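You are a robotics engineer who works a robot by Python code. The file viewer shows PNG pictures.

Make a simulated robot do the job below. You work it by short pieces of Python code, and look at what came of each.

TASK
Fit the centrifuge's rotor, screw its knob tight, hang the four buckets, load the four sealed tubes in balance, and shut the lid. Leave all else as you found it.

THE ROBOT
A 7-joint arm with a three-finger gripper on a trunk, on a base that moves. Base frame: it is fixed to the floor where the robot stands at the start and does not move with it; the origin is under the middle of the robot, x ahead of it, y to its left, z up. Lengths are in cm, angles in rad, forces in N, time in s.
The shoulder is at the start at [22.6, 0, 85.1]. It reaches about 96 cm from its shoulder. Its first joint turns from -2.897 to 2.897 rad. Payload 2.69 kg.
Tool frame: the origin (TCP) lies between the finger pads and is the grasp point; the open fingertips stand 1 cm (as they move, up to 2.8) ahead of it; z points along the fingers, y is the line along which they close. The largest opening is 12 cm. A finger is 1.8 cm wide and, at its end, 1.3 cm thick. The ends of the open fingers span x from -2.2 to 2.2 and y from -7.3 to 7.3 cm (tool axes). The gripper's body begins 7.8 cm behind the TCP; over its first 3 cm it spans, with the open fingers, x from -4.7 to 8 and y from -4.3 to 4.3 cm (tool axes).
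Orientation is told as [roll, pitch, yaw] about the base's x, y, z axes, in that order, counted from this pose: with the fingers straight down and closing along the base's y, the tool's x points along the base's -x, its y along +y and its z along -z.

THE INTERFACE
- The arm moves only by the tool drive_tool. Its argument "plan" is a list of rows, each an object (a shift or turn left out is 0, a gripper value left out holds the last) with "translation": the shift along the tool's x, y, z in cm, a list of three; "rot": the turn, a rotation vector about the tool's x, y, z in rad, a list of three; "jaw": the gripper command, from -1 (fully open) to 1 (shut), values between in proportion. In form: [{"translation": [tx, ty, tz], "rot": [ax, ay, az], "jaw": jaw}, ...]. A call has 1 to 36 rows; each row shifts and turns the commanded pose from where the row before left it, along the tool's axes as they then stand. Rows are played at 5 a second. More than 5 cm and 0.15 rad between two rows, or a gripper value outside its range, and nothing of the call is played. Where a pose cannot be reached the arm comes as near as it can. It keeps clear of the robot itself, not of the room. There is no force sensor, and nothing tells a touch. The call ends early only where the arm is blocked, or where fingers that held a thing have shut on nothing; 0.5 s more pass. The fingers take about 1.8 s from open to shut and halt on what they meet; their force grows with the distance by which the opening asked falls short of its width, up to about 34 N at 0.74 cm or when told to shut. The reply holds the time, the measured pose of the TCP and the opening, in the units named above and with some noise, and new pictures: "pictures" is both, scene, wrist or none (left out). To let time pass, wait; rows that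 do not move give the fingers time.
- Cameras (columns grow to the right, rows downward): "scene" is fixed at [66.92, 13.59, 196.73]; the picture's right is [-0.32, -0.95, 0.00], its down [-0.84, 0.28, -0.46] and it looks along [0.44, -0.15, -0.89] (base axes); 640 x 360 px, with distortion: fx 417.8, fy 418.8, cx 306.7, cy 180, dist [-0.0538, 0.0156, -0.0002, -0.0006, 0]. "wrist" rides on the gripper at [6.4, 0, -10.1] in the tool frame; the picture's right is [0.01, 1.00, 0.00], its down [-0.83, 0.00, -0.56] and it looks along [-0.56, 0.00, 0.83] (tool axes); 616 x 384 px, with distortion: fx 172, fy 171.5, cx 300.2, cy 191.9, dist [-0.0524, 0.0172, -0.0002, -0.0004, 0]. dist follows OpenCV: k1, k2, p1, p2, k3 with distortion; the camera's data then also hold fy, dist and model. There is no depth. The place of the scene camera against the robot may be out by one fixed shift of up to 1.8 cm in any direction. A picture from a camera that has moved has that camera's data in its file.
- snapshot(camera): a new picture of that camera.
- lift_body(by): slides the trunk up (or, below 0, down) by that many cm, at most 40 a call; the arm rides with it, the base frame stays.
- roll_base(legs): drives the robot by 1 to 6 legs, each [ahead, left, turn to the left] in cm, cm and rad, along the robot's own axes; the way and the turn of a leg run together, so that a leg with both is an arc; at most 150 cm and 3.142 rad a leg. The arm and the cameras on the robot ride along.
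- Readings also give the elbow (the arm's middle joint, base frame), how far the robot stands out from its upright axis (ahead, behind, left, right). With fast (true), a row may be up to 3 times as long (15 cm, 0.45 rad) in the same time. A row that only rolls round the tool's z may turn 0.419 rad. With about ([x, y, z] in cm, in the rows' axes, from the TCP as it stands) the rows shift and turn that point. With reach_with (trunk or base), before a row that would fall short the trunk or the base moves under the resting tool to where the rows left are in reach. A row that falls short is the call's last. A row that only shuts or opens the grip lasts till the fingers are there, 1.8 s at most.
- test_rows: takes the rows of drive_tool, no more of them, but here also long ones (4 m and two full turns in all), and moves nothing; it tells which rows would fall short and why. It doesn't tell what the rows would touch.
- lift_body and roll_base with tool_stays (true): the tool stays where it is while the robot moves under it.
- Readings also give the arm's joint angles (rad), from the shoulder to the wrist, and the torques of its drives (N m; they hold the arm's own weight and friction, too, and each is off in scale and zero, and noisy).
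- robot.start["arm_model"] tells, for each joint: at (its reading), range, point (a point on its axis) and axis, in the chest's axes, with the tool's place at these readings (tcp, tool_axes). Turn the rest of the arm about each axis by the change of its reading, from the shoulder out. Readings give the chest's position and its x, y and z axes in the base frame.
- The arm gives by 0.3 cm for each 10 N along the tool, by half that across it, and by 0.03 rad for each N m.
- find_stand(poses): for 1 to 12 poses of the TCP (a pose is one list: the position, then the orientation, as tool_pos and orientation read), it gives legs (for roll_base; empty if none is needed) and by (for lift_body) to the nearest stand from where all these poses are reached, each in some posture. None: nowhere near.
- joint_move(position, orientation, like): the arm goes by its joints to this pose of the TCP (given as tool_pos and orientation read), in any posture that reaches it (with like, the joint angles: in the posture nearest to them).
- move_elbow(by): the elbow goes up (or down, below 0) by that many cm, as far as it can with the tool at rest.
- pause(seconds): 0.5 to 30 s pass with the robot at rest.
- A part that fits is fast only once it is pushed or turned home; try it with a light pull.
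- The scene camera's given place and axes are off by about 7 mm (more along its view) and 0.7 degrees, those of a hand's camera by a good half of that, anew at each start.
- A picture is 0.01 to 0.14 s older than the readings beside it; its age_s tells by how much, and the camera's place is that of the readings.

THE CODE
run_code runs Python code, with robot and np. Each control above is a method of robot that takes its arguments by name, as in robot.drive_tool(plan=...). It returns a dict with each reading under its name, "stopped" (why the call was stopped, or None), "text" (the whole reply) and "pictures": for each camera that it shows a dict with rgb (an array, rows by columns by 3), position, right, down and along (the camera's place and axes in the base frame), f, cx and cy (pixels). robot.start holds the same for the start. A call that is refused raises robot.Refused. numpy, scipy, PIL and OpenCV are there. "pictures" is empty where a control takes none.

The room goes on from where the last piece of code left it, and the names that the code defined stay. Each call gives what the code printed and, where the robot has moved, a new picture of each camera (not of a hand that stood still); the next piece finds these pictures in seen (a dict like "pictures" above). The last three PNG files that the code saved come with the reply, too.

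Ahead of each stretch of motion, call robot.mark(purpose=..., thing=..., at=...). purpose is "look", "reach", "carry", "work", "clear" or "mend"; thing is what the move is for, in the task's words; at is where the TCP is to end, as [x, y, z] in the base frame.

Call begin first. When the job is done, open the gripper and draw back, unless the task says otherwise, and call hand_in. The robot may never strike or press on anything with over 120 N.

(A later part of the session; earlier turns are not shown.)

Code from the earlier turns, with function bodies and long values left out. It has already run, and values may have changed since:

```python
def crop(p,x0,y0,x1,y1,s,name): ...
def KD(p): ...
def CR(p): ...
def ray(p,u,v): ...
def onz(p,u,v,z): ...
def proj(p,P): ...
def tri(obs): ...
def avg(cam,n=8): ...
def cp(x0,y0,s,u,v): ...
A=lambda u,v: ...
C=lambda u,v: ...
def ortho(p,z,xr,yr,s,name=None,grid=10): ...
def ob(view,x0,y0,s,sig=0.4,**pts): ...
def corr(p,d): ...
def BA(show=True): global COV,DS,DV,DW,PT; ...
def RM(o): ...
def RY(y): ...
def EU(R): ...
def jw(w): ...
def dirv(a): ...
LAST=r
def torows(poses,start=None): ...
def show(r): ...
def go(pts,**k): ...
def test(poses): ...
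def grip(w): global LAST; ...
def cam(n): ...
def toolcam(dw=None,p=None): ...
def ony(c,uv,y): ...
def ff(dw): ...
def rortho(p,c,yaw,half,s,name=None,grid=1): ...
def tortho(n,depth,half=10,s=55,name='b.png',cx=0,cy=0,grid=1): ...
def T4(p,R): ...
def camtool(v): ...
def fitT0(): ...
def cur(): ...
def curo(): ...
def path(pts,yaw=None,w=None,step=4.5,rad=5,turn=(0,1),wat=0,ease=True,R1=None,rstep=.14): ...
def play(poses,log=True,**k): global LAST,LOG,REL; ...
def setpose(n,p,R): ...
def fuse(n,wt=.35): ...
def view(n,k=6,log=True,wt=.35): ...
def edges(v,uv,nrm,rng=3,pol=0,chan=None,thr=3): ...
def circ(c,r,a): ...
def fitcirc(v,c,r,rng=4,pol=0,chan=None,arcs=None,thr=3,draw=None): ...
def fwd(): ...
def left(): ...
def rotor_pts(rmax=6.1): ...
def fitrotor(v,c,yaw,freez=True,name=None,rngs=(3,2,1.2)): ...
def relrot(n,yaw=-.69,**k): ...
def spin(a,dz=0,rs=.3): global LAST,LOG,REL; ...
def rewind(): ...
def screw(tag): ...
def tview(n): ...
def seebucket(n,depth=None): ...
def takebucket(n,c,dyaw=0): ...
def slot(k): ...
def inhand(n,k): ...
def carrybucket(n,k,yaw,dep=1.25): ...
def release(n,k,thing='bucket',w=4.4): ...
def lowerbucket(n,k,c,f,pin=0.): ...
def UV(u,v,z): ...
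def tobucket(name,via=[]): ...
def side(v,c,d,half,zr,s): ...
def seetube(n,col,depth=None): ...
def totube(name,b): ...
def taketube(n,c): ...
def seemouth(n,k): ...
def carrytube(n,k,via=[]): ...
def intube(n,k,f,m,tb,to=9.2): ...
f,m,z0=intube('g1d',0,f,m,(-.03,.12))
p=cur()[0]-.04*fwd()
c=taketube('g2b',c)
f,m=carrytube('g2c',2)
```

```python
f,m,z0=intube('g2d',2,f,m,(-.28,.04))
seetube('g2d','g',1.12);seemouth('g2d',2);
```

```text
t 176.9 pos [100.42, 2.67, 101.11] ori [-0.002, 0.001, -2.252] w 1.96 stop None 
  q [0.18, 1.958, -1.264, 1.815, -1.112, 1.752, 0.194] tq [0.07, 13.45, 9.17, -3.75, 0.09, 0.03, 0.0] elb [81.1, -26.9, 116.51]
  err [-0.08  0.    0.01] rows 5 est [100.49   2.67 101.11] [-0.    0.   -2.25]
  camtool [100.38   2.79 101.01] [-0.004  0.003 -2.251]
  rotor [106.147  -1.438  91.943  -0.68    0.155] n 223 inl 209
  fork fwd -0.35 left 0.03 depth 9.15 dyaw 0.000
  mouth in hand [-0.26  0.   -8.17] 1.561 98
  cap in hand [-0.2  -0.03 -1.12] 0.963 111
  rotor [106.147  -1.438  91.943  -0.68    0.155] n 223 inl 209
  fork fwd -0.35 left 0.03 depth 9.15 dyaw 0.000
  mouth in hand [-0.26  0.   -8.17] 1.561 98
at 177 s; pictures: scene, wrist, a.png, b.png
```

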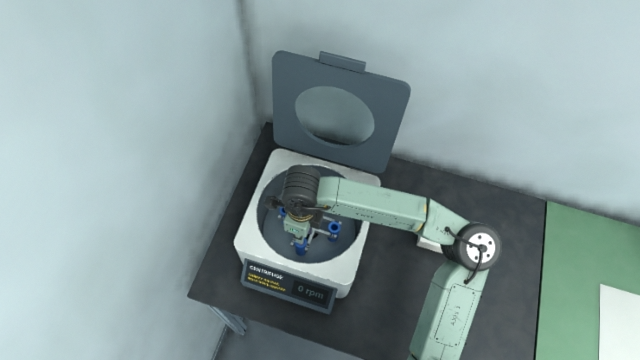

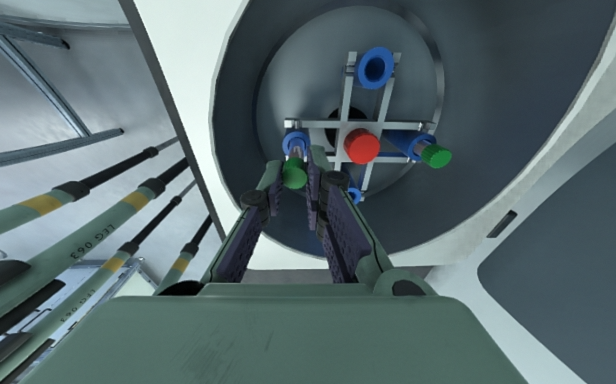

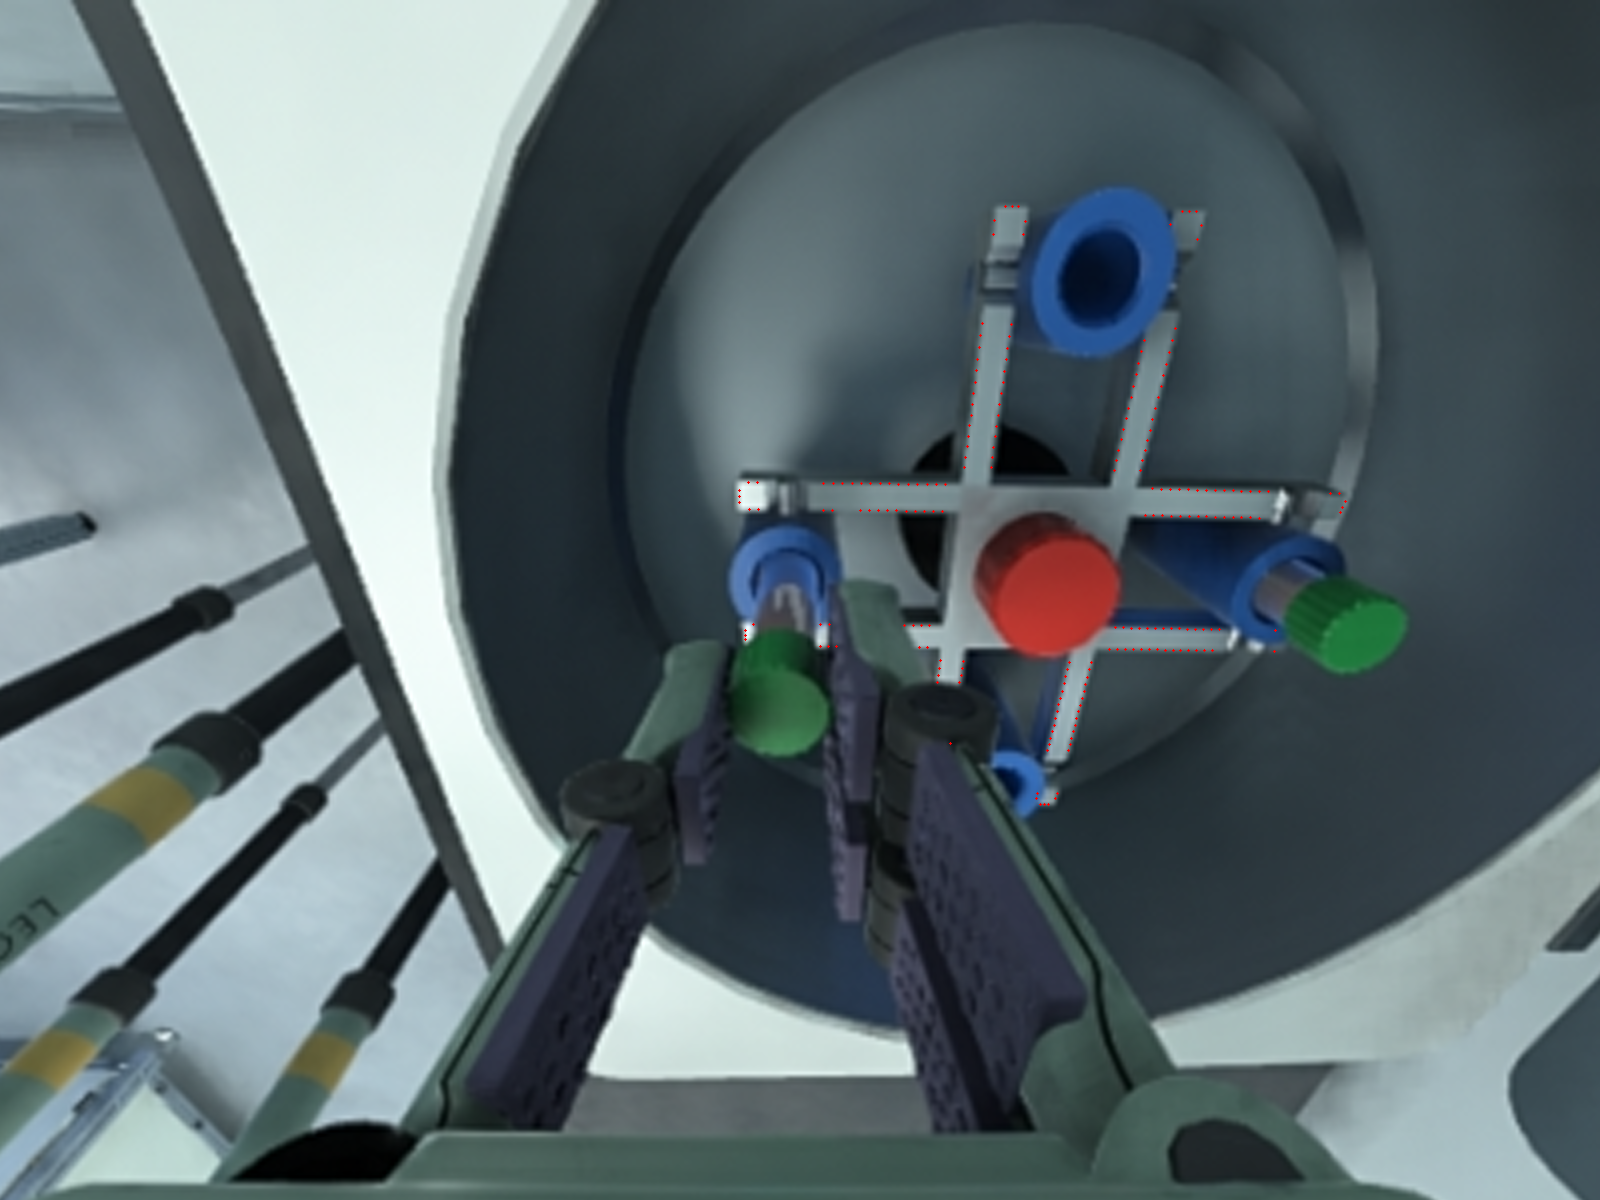

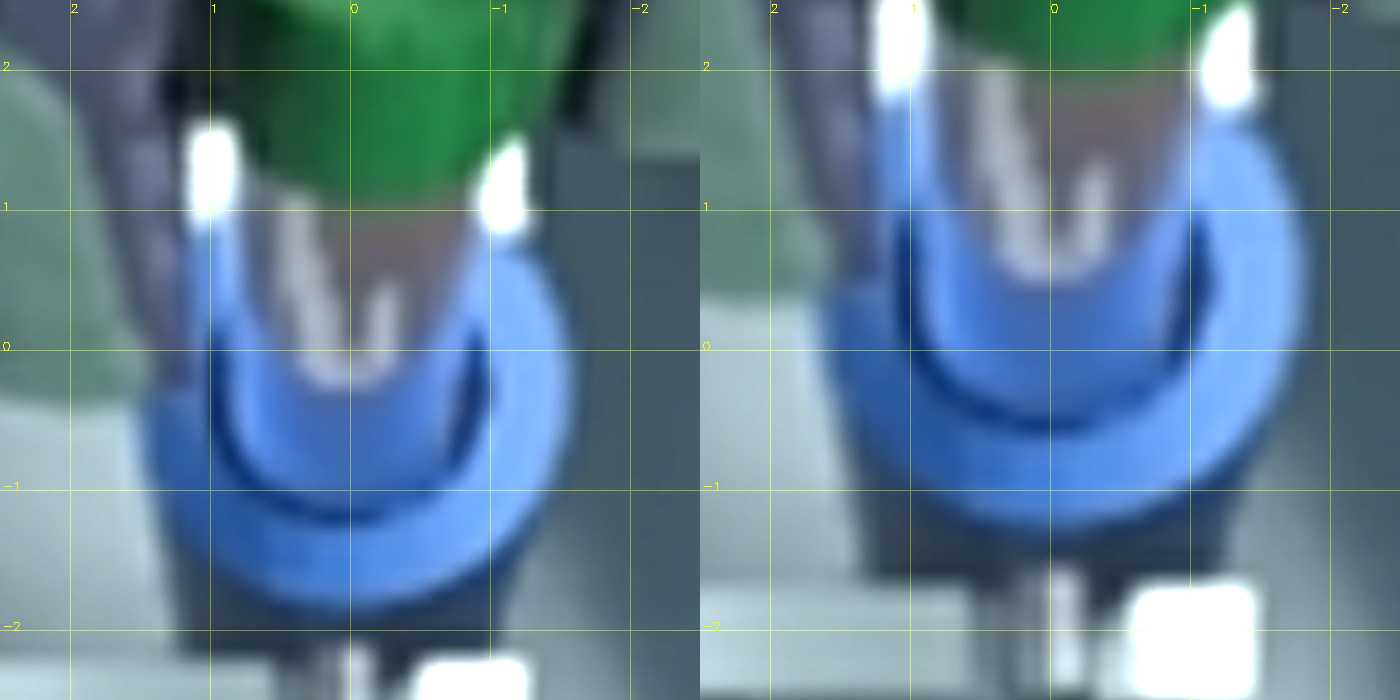

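```python
def seat(n,k,f,dep,corr=(0,0)):
    p=cur()[0]+corr[0]*fwd()+corr[1]*left();z0=p[2]-f[2];zt=z0+5.08+(dep-1.13)
    ps=path([[p[0],p[1],zt+.3]],step=1.0);ps.append((np.r_[p[:2],zt],ps[-1][1],None))
    play(ps);view(n,6,log=False);f=inhand(n,k);c=seetube(n,n[0],dep);return f,c
f,c2=seat('g2f',2,f,1.12,(-.03,0))
assert f[2]<5.25
release('g2g',2,'tube',3.4);seetube('g2g','g',1.12)
c=totube('y1',[86.95,-39.85])
```

```text
t 178.1 pos [100.53, 2.7, 97.18] ori [-0.001, 0.003, -2.252] w 1.96 stop None 
  q [0.188, 1.911, -1.319, 1.878, -1.166, 1.691, 0.213] tq [0.07, 12.94, 8.46, -2.66, -0.01, -0.17, 0.01] elb [81.4, -27.51, 114.53]
  err [0.02 0.01 0.15] rows 5 est [100.51   2.69  97.03] [-0.    0.   -2.25]
  camtool [100.57   2.81  97.09] [-0.001  0.002 -2.25 ]
  rotor [106.167  -1.379  91.973  -0.682   0.183] n 192 inl 189
  fork fwd -0.37 left -0.04 depth 5.10 dyaw -0.002
  cap in hand [-0.22 -0.03 -1.12] 0.981 112
t 178.9 pos [100.48, 2.51, 96.98] ori [-0.001, 0.003, -2.252] w 3.36 stop None 
  q [0.19, 1.911, -1.321, 1.88, -1.168, 1.689, 0.213] tq [-0.08, 13.7, 9.57, -3.23, 0.07, 0.0, -0.03] elb [81.45, -27.63, 114.83]
  camtool [100.46   2.84  96.99] [-0.002  0.001 -2.251]
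  cap in hand [-0.12  0.04 -1.12] 0.944 120
every row is in reach
t 182.5 pos [86.83, -39.65, 96.04] ori [0.001, 0.0, -2.252] w 3.82 stop None 
  q [1.171, 1.852, -1.326, 1.834, -1.234, 1.723, -0.82] tq [0.23, 14.24, 9.84, -2.43, 0.02, -0.13, 0.03] elb [51.25, -38.7, 113.04]
  err [-0.12  0.2   0.04] rows 16 est [ 86.95 -39.85  96.  ] [ 0.   -0.   -2.25]
  camtool [ 86.88 -39.56  95.99] [ 0.002  0.001 -2.249]
  cap in hand [ 0.14  0.26 -3.61] 0.939 120
at 183 s; pictures: scene, wrist, a.png, c.png, b.png
```

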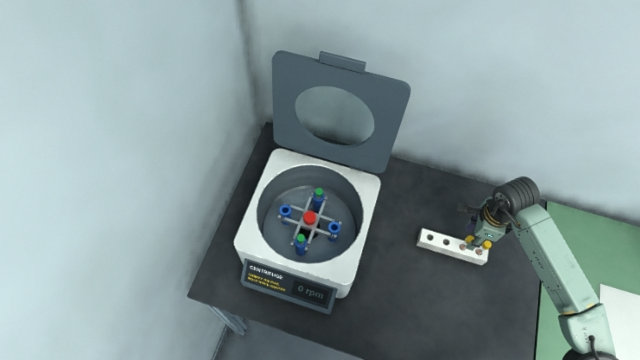

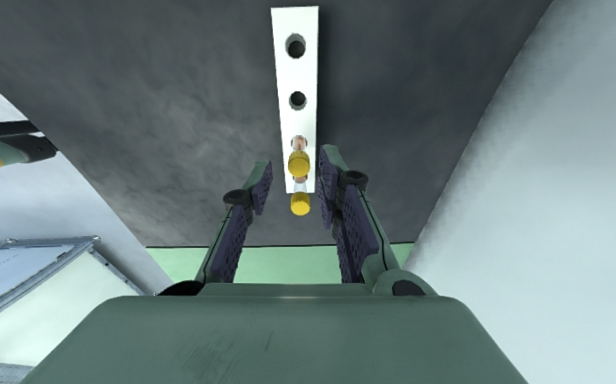

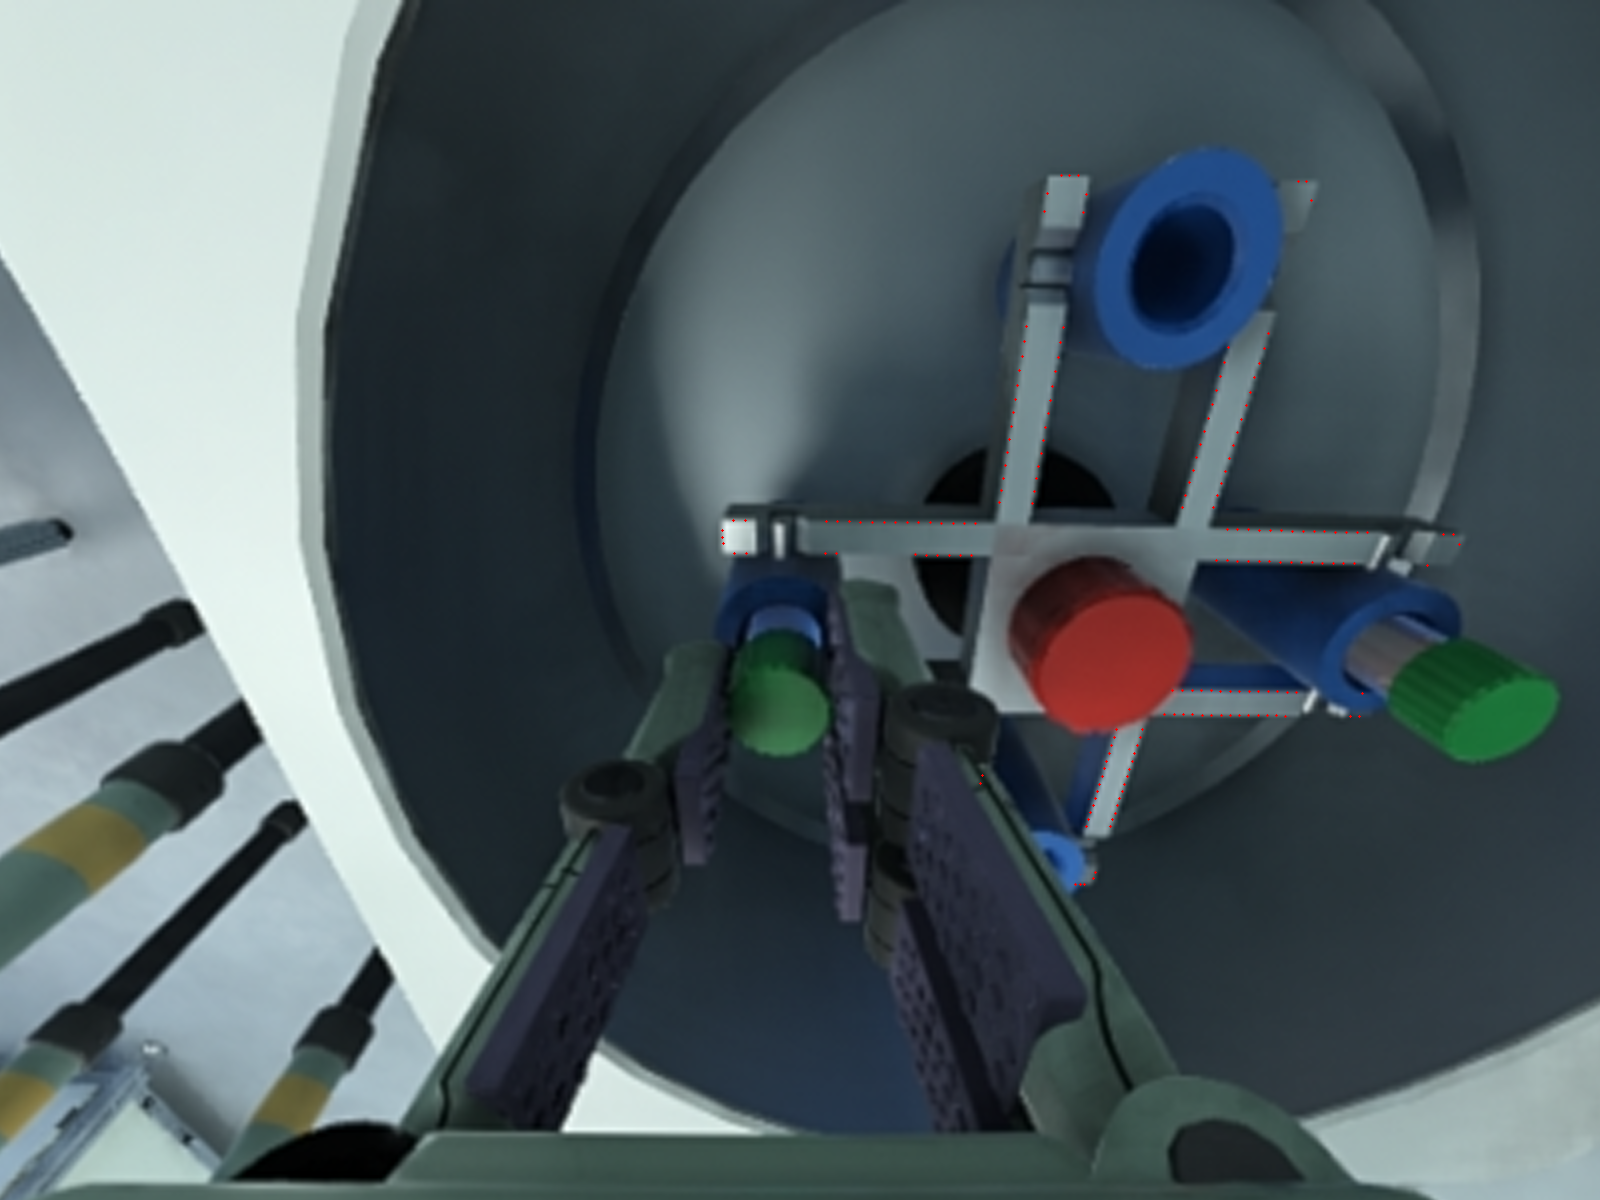

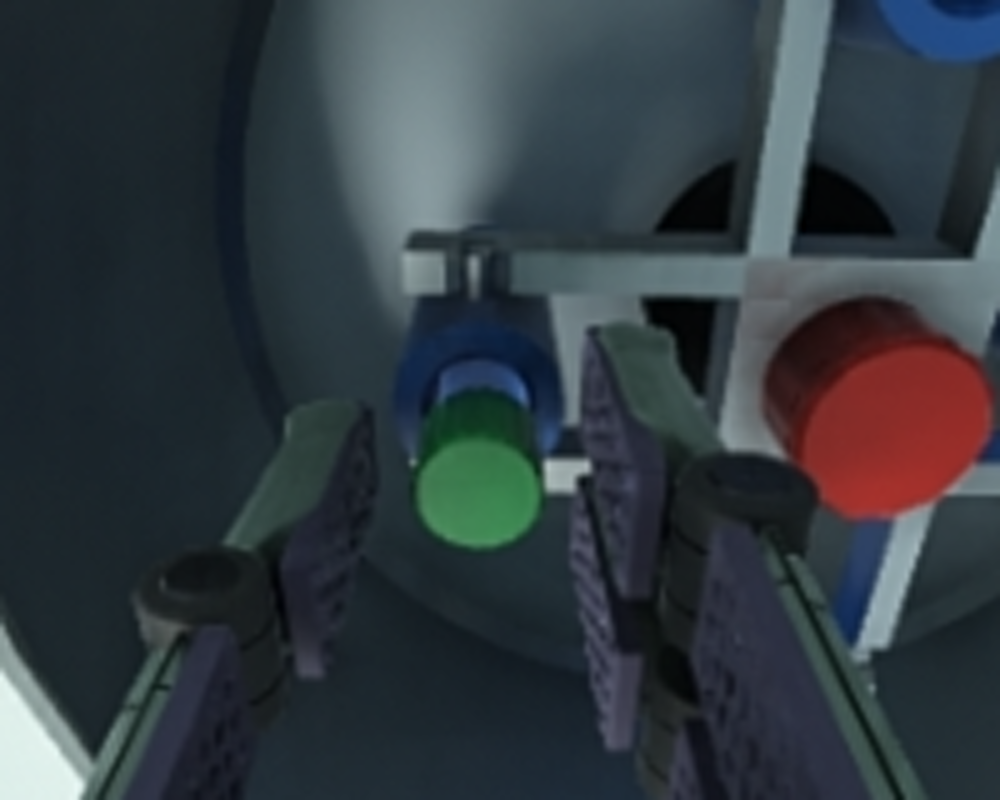

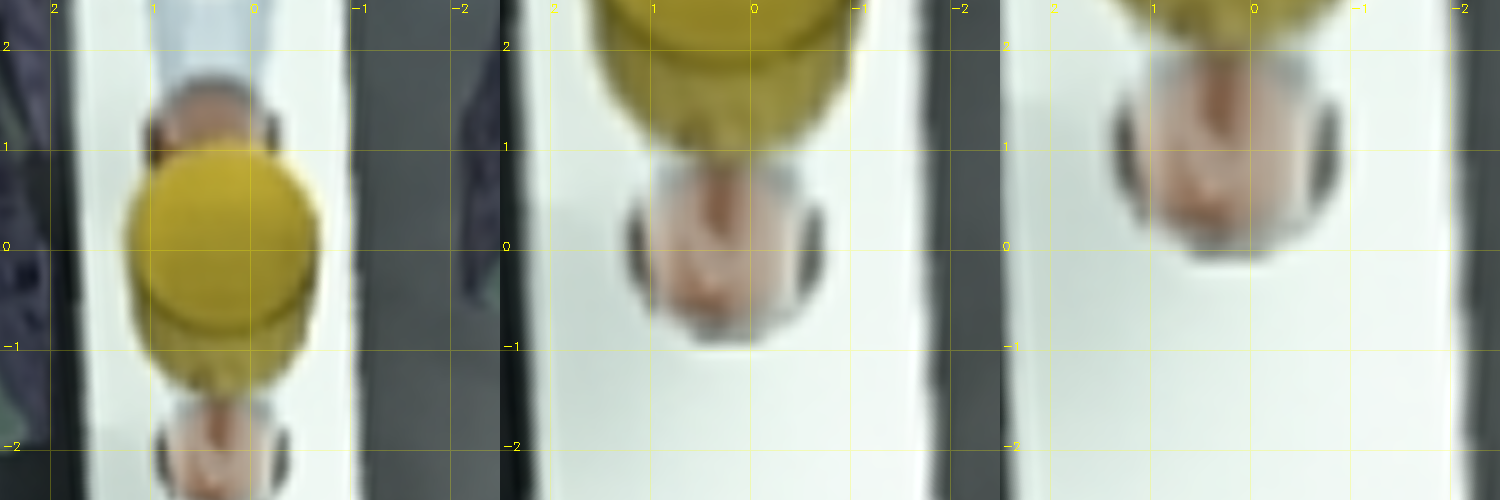

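```python
c=taketube('y1b',c-[.06,0,0]);cy=c
assert 1.8<LAST['gripper_width']<2.1
f,m=carrytube('y1c',1)
```

```text
t 183.5 pos [87.12, -39.87, 93.62] ori [0.001, 0.0, -2.252] w 2.96 stop None 
  q [1.168, 1.822, -1.367, 1.852, -1.272, 1.689, -0.817] tq [0.27, 14.4, 9.7, -1.97, -0.05, -0.14, 0.01] elb [51.05, -39.42, 111.62]
  err [-0.01  0.17  0.12] rows 3 est [ 87.13 -40.03  93.5 ] [ 0.   -0.   -2.25]
t 184.6 pos [87.11, -39.87, 93.61] ori [0.001, 0.0, -2.252] w 1.94 stop None 
  q [1.168, 1.82, -1.367, 1.852, -1.272, 1.689, -0.817] tq [-0.02, 14.85, 10.02, -2.22, 0.07, -0.08, -0.02] elb [51.05, -39.42, 111.62]
  camtool [ 87.06 -39.9   93.52] [-0.   -0.   -2.25]
  cap in hand [ 0.13  0.04 -1.12] 0.926 116
every row is in reach
t 189.7 pos [110.55, 4.05, 105.15] ori [0.001, 0.0, -2.252] w 1.94 stop None 
  q [-0.065, 2.032, -1.407, 1.342, -1.147, 1.815, -0.047] tq [-0.06, 17.19, 9.36, -3.33, 0.08, 0.01, -0.04] elb [85.24, -19.73, 118.64]
  err [-0.06 -0.02 -0.05] rows 23 est [110.6    4.07 105.2 ] [ 0.   -0.   -2.25]
  camtool [110.47   4.23 105.15] [-0.001 -0.001 -2.251]
  rotor [106.094  -1.307  91.961  -0.681   0.176] n 163 inl 120
  fork fwd 0.01 left -0.08 depth 13.22 dyaw 1.570
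  mouth in hand [  0.02  -0.07 -12.24] 1.56 124
at 190 s; pictures: scene, wrist, a.png, b.png
```

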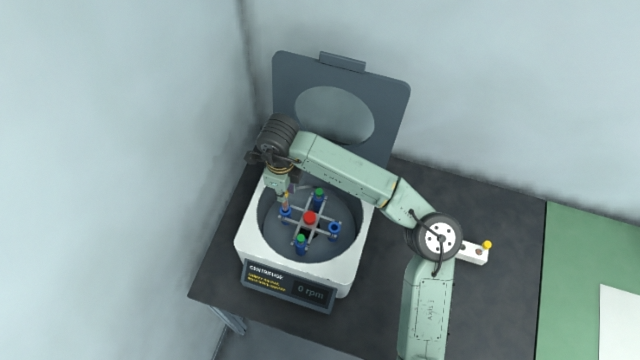

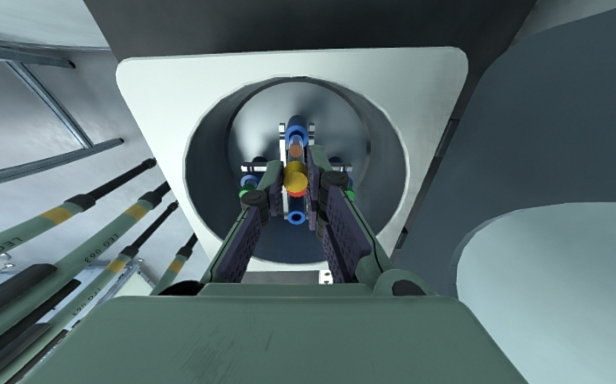

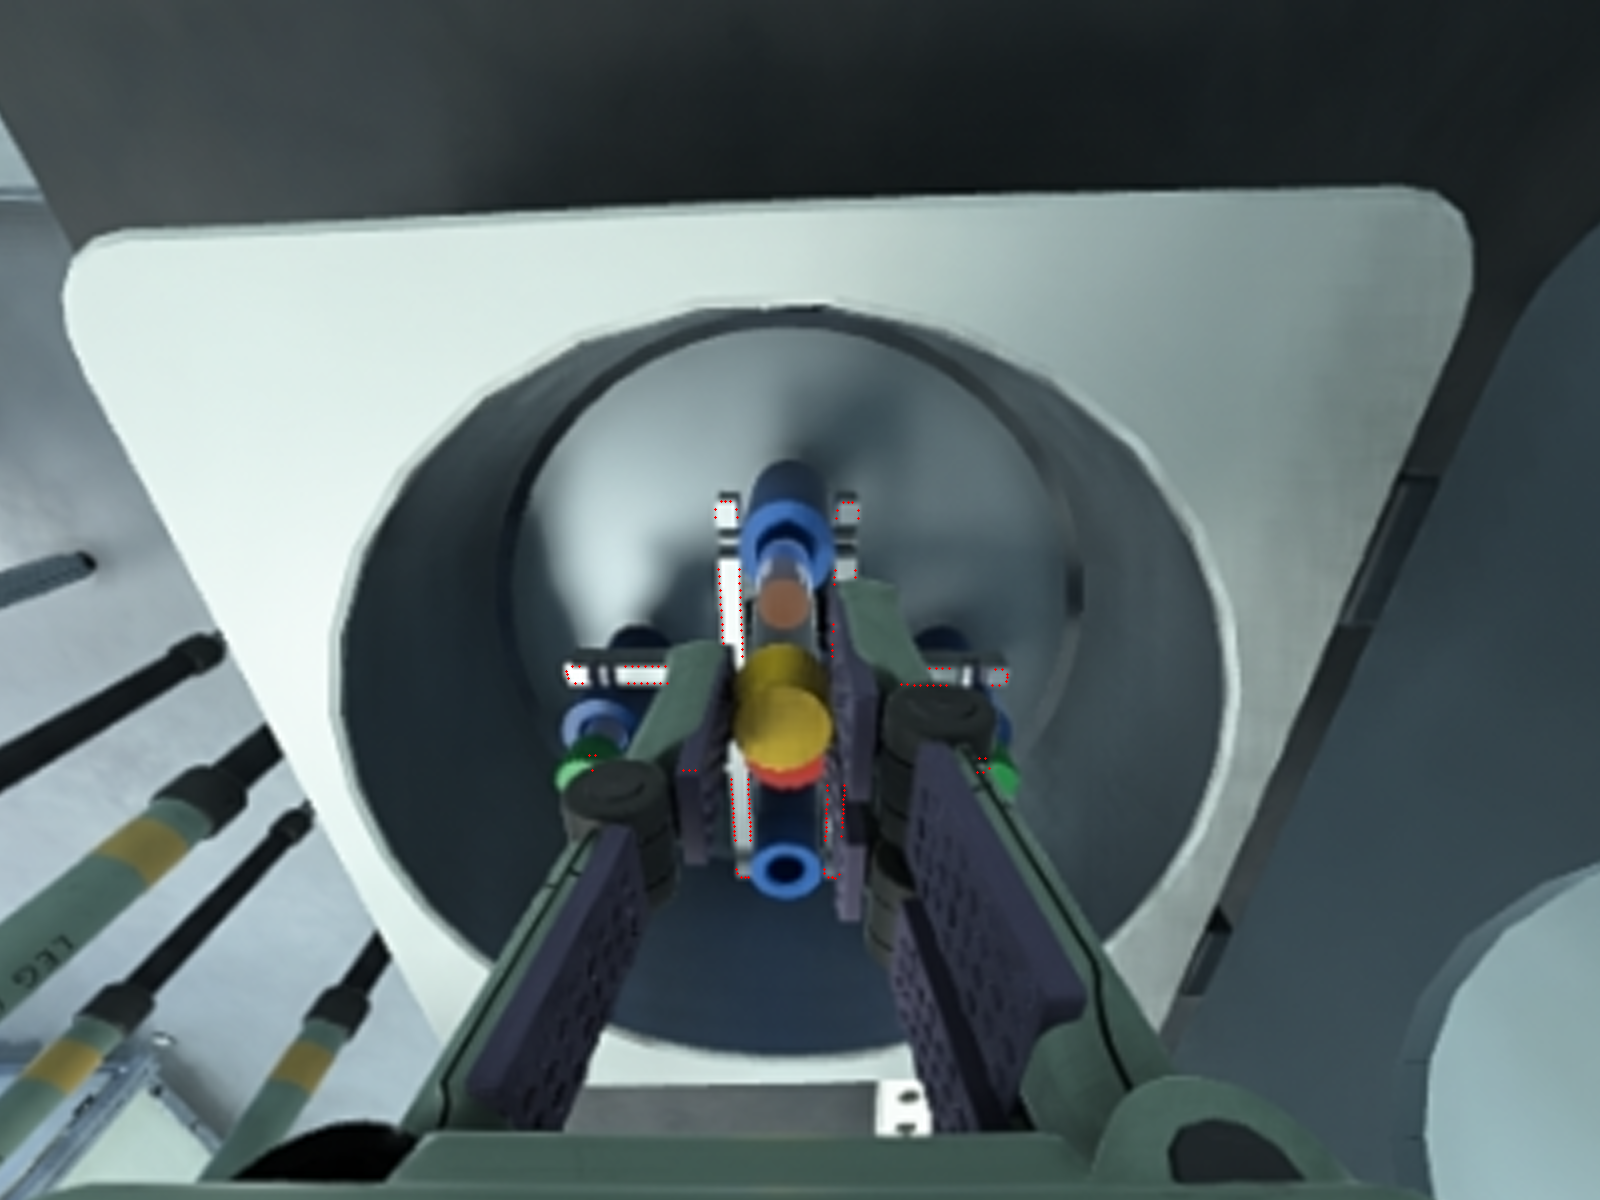

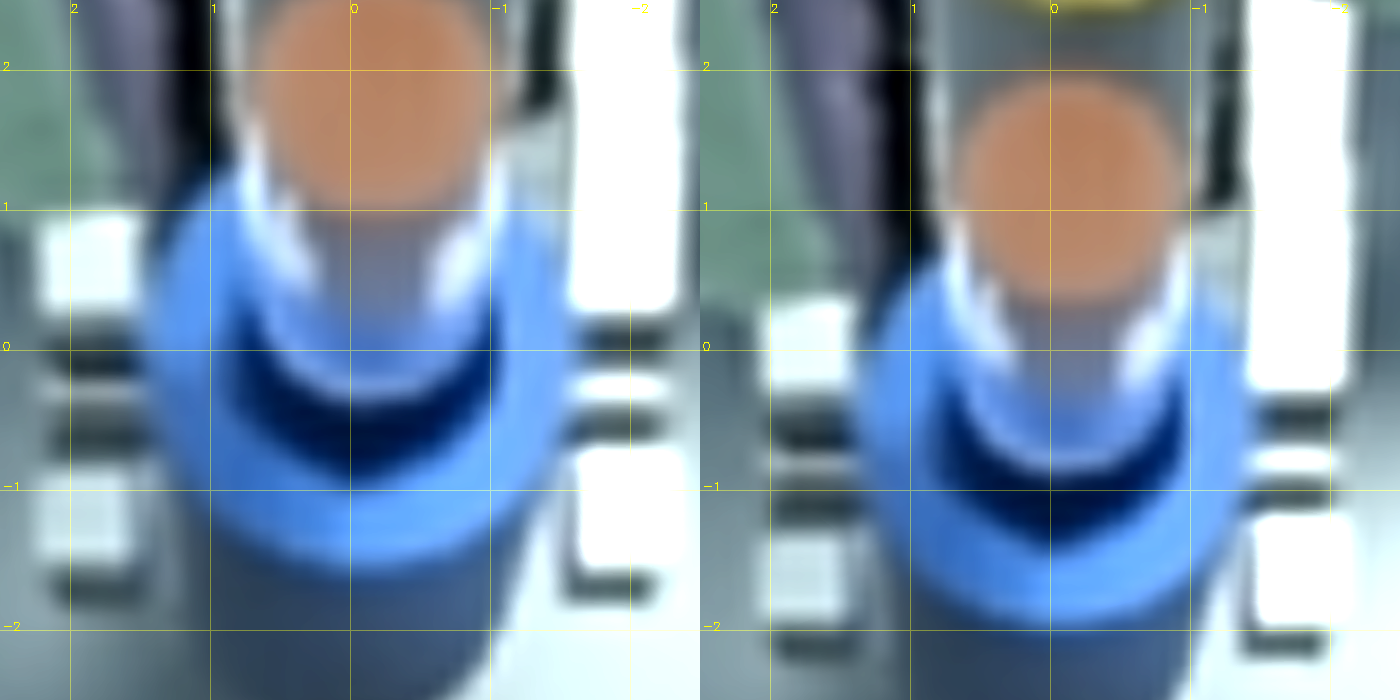

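```python
f,m,z0=intube('y1d',1,f,m,(.06,-.10))
c=seetube('y1d','y',1.12)
assert abs(c[0]-cy[0])<.1 and LAST['joint torques'][2]>8.3
f[2]=cur()[0][2]-z0
f,c2=seat('y1f',1,f,1.12,(0,np.clip((m[1]+.03)*.7,-.1,.1)))
```

```text
t 191.2 pos [110.8, 4.1, 101.13] ori [-0.001, 0.0, -2.252] w 1.94 stop None 
  q [-0.045, 1.983, -1.44, 1.414, -1.18, 1.752, -0.021] tq [0.23, 17.28, 9.57, -2.89, -0.04, -0.15, 0.01] elb [85.71, -20.56, 116.84]
  err [ 0.15  0.02 -0.05] rows 5 est [110.66   4.08 101.18] [-0.   -0.   -2.25]
  camtool [110.76   4.1  101.11] [ 0.     0.002 -2.252]
  rotor [106.02   -1.374  91.95   -0.681   0.174] n 123 inl 100
  fork fwd 0.20 left -0.20 depth 9.21 dyaw 1.571
  mouth in hand [ 0.14 -0.15 -8.23] 1.561 127
  cap in hand [ 0.16  0.05 -1.12] 0.929 117
t 192.6 pos [110.71, 4.18, 97.03] ori [0.003, 0.0, -2.252] w 1.94 stop None 
  q [-0.03, 1.934, -1.477, 1.485, -1.218, 1.689, 0.007] tq [0.36, 15.72, 8.62, -3.32, 0.13, -0.16, -0.07] elb [86.07, -21.35, 114.87]
  err [ 0.12  0.04 -0.02] rows 5 est [110.59   4.14  97.05] [ 0.   -0.   -2.25]
  camtool [110.71   4.28  96.96] [ 0.004  0.001 -2.249]
  rotor [106.089  -1.37   91.971  -0.681   0.106] n 123 inl 106
  fork fwd 0.17 left -0.05 depth 5.06 dyaw 1.570
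  cap in hand [ 0.17  0.04 -1.12] 0.94 116
at 193 s; pictures: scene, wrist, a.png, b.png
```

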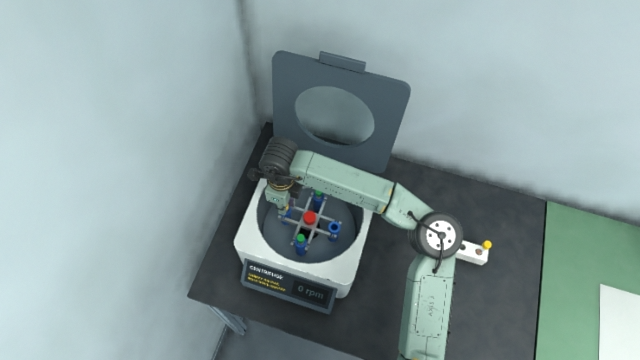

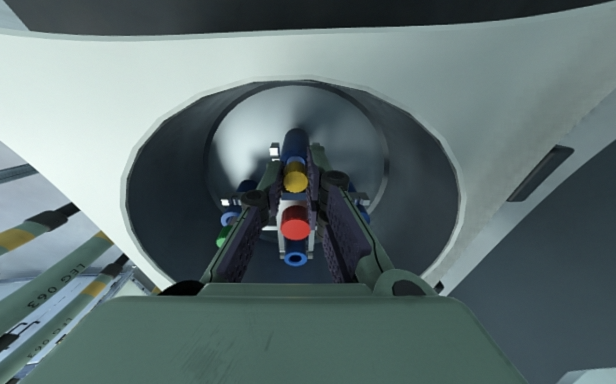

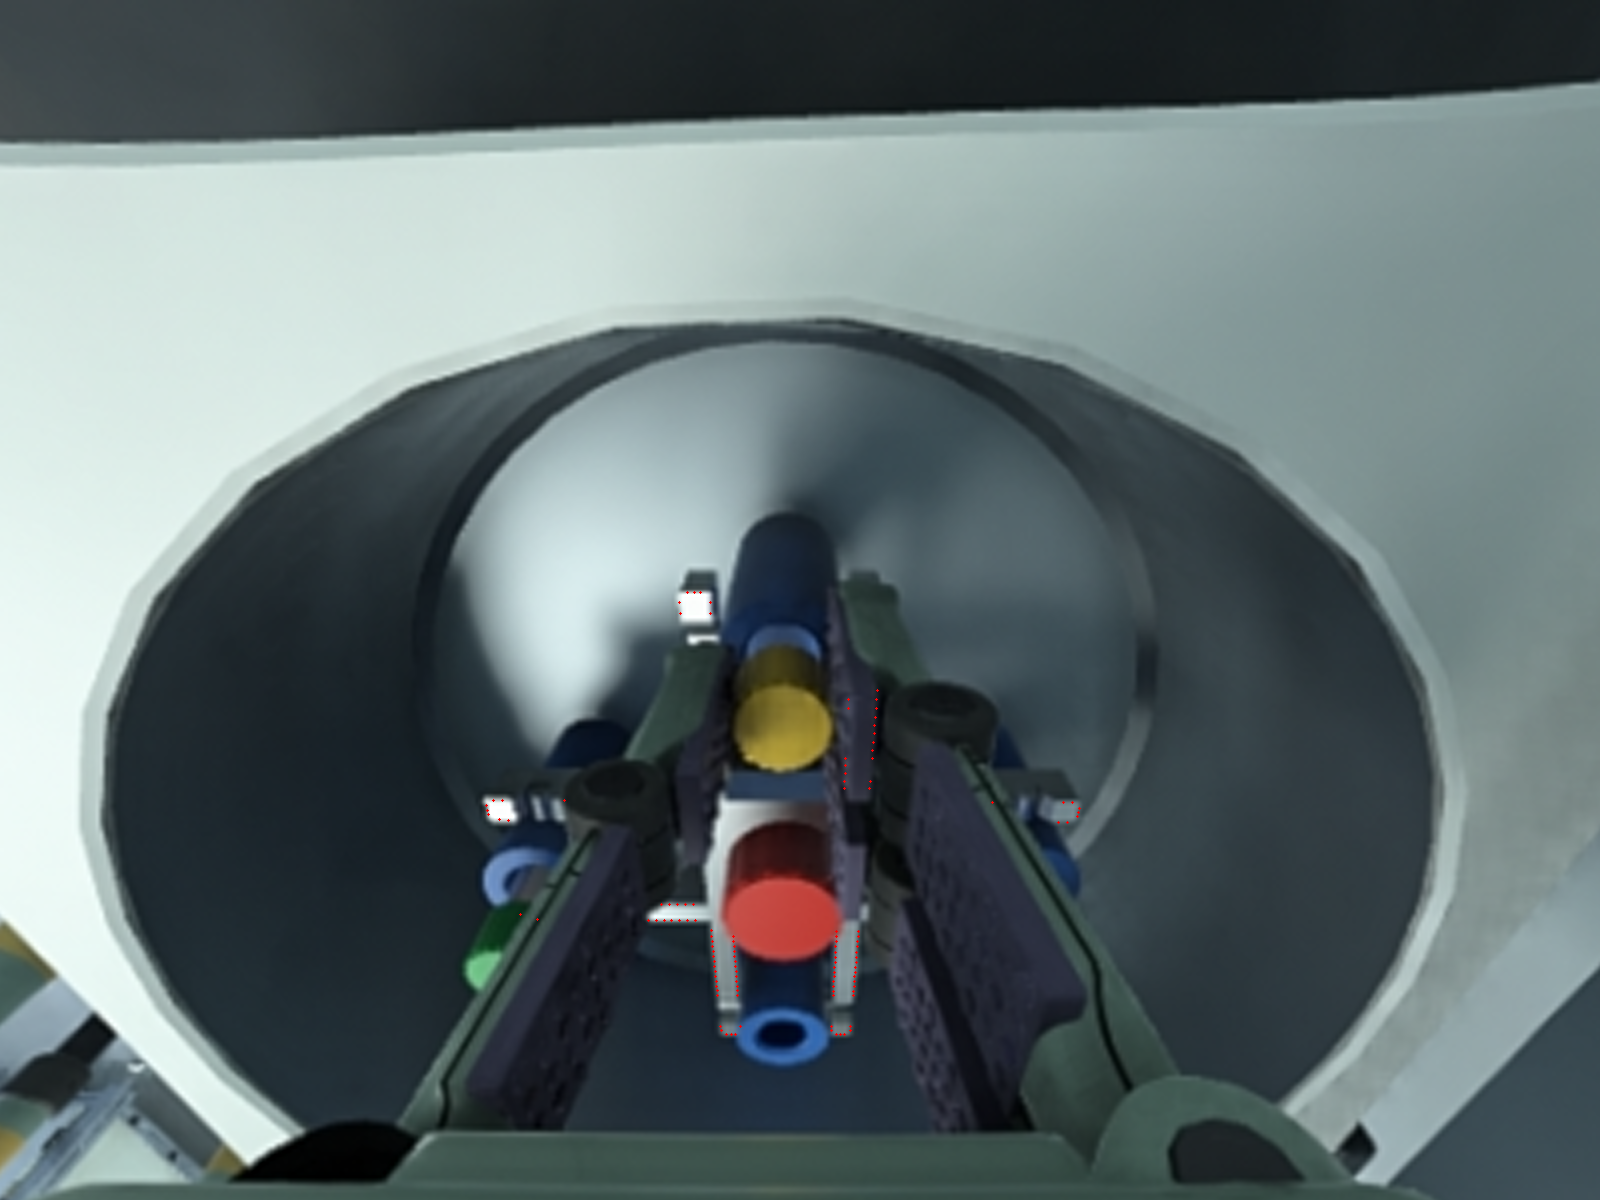

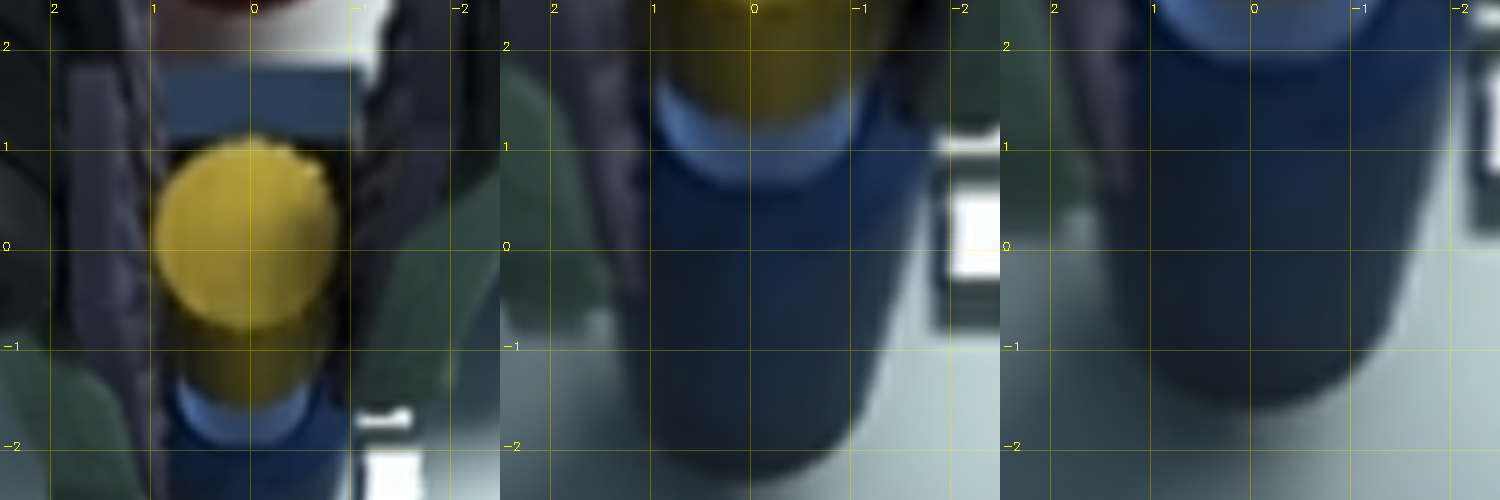

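```python
release('y1g',1,'tube',3.4);seetube('y1g','y',1.12)
c=totube('y2',[84.4,-43.6])
assert abs(c[0])<.6 and abs(c[1])<.6
c=taketube('y2b',c-[.06,0,0]);cy=c
assert 1.8<LAST['gripper_width']<2.1
f,m=carrytube('y2c',3)
```

```text
t 193.4 pos [110.75, 4.24, 96.97] ori [0.001, 0.0, -2.252] w 3.42 stop None 
  q [-0.028, 1.932, -1.477, 1.485, -1.218, 1.689, 0.007] tq [-0.01, 17.21, 9.74, -2.76, 0.04, -0.09, 0.0] elb [85.91, -21.32, 114.64]
  camtool [110.71   4.2   96.91] [ 0.001  0.    -2.249]
  cap in hand [ 0.26 -0.08 -1.12] 0.998 115
every row is in reach
t 197.4 pos [84.56, -43.45, 95.79] ori [-0.003, 0.001, -2.252] w 3.84 stop None 
  q [1.223, 1.822, -1.319, 1.78, -1.267, 1.756, -0.927] tq [-0.27, 14.87, 10.01, -2.46, 0.04, -0.08, 0.04] elb [49.43, -38.54, 111.77]
  err [ 0.16  0.15 -0.21] rows 18 est [ 84.4 -43.6  96. ] [-0.    0.   -2.25]
  camtool [ 84.47 -43.38  95.92] [-0.004  0.001 -2.248]
  cap in hand [ 0.3  -0.04 -3.55] 0.974 120
t 198.5 pos [84.2, -43.57, 93.56] ori [-0.003, 0.001, -2.252] w 3.05 stop None 
  q [1.237, 1.789, -1.353, 1.813, -1.302, 1.724, -0.923] tq [0.04, 15.43, 9.83, -2.14, 0.05, -0.05, 0.03] elb [49.08, -38.8, 110.68]
  err [-0.05  0.15  0.06] rows 3 est [ 84.25 -43.72  93.5 ] [-0.   -0.   -2.25]
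t 199.6 pos [84.2, -43.56, 93.55] ori [-0.003, 0.001, -2.252] w 1.95 stop None 
  q [1.237, 1.789, -1.353, 1.813, -1.302, 1.724, -0.923] tq [-0.08, 15.2, 9.78, -2.16, 0.06, -0.06, 0.01] elb [49.08, -38.8, 110.68]
  camtool [ 84.14 -43.51  93.42] [-0.001  0.001 -2.249]
  cap in hand [ 0.06  0.01 -1.09] 0.943 120
every row is in reach
t 204.3 pos [101.59, -6.69, 105.18] ori [-0.003, 0.001, -2.252] w 1.95 stop None 
  q [0.368, 2.021, -1.234, 1.717, -1.061, 1.803, -0.058] tq [-0.52, 14.12, 8.73, -4.01, 0.07, -0.06, -0.04] elb [76.01, -30.31, 118.7]
  err [-0.1   0.04 -0.02] rows 21 est [101.69  -6.73 105.2 ] [-0.    0.   -2.25]
  camtool [101.65  -6.59 105.  ] [-0.004  0.003 -2.249]
  rotor [106.09   -1.358  91.939  -0.679   0.192] n 254 inl 235
  fork fwd 0.08 left 0.12 depth 13.22 dyaw -1.571
  mouth in hand [  0.1    0.   -12.24] 1.561 126
at 204 s; pictures: scene, wrist, c.png, a.png, b.png
```

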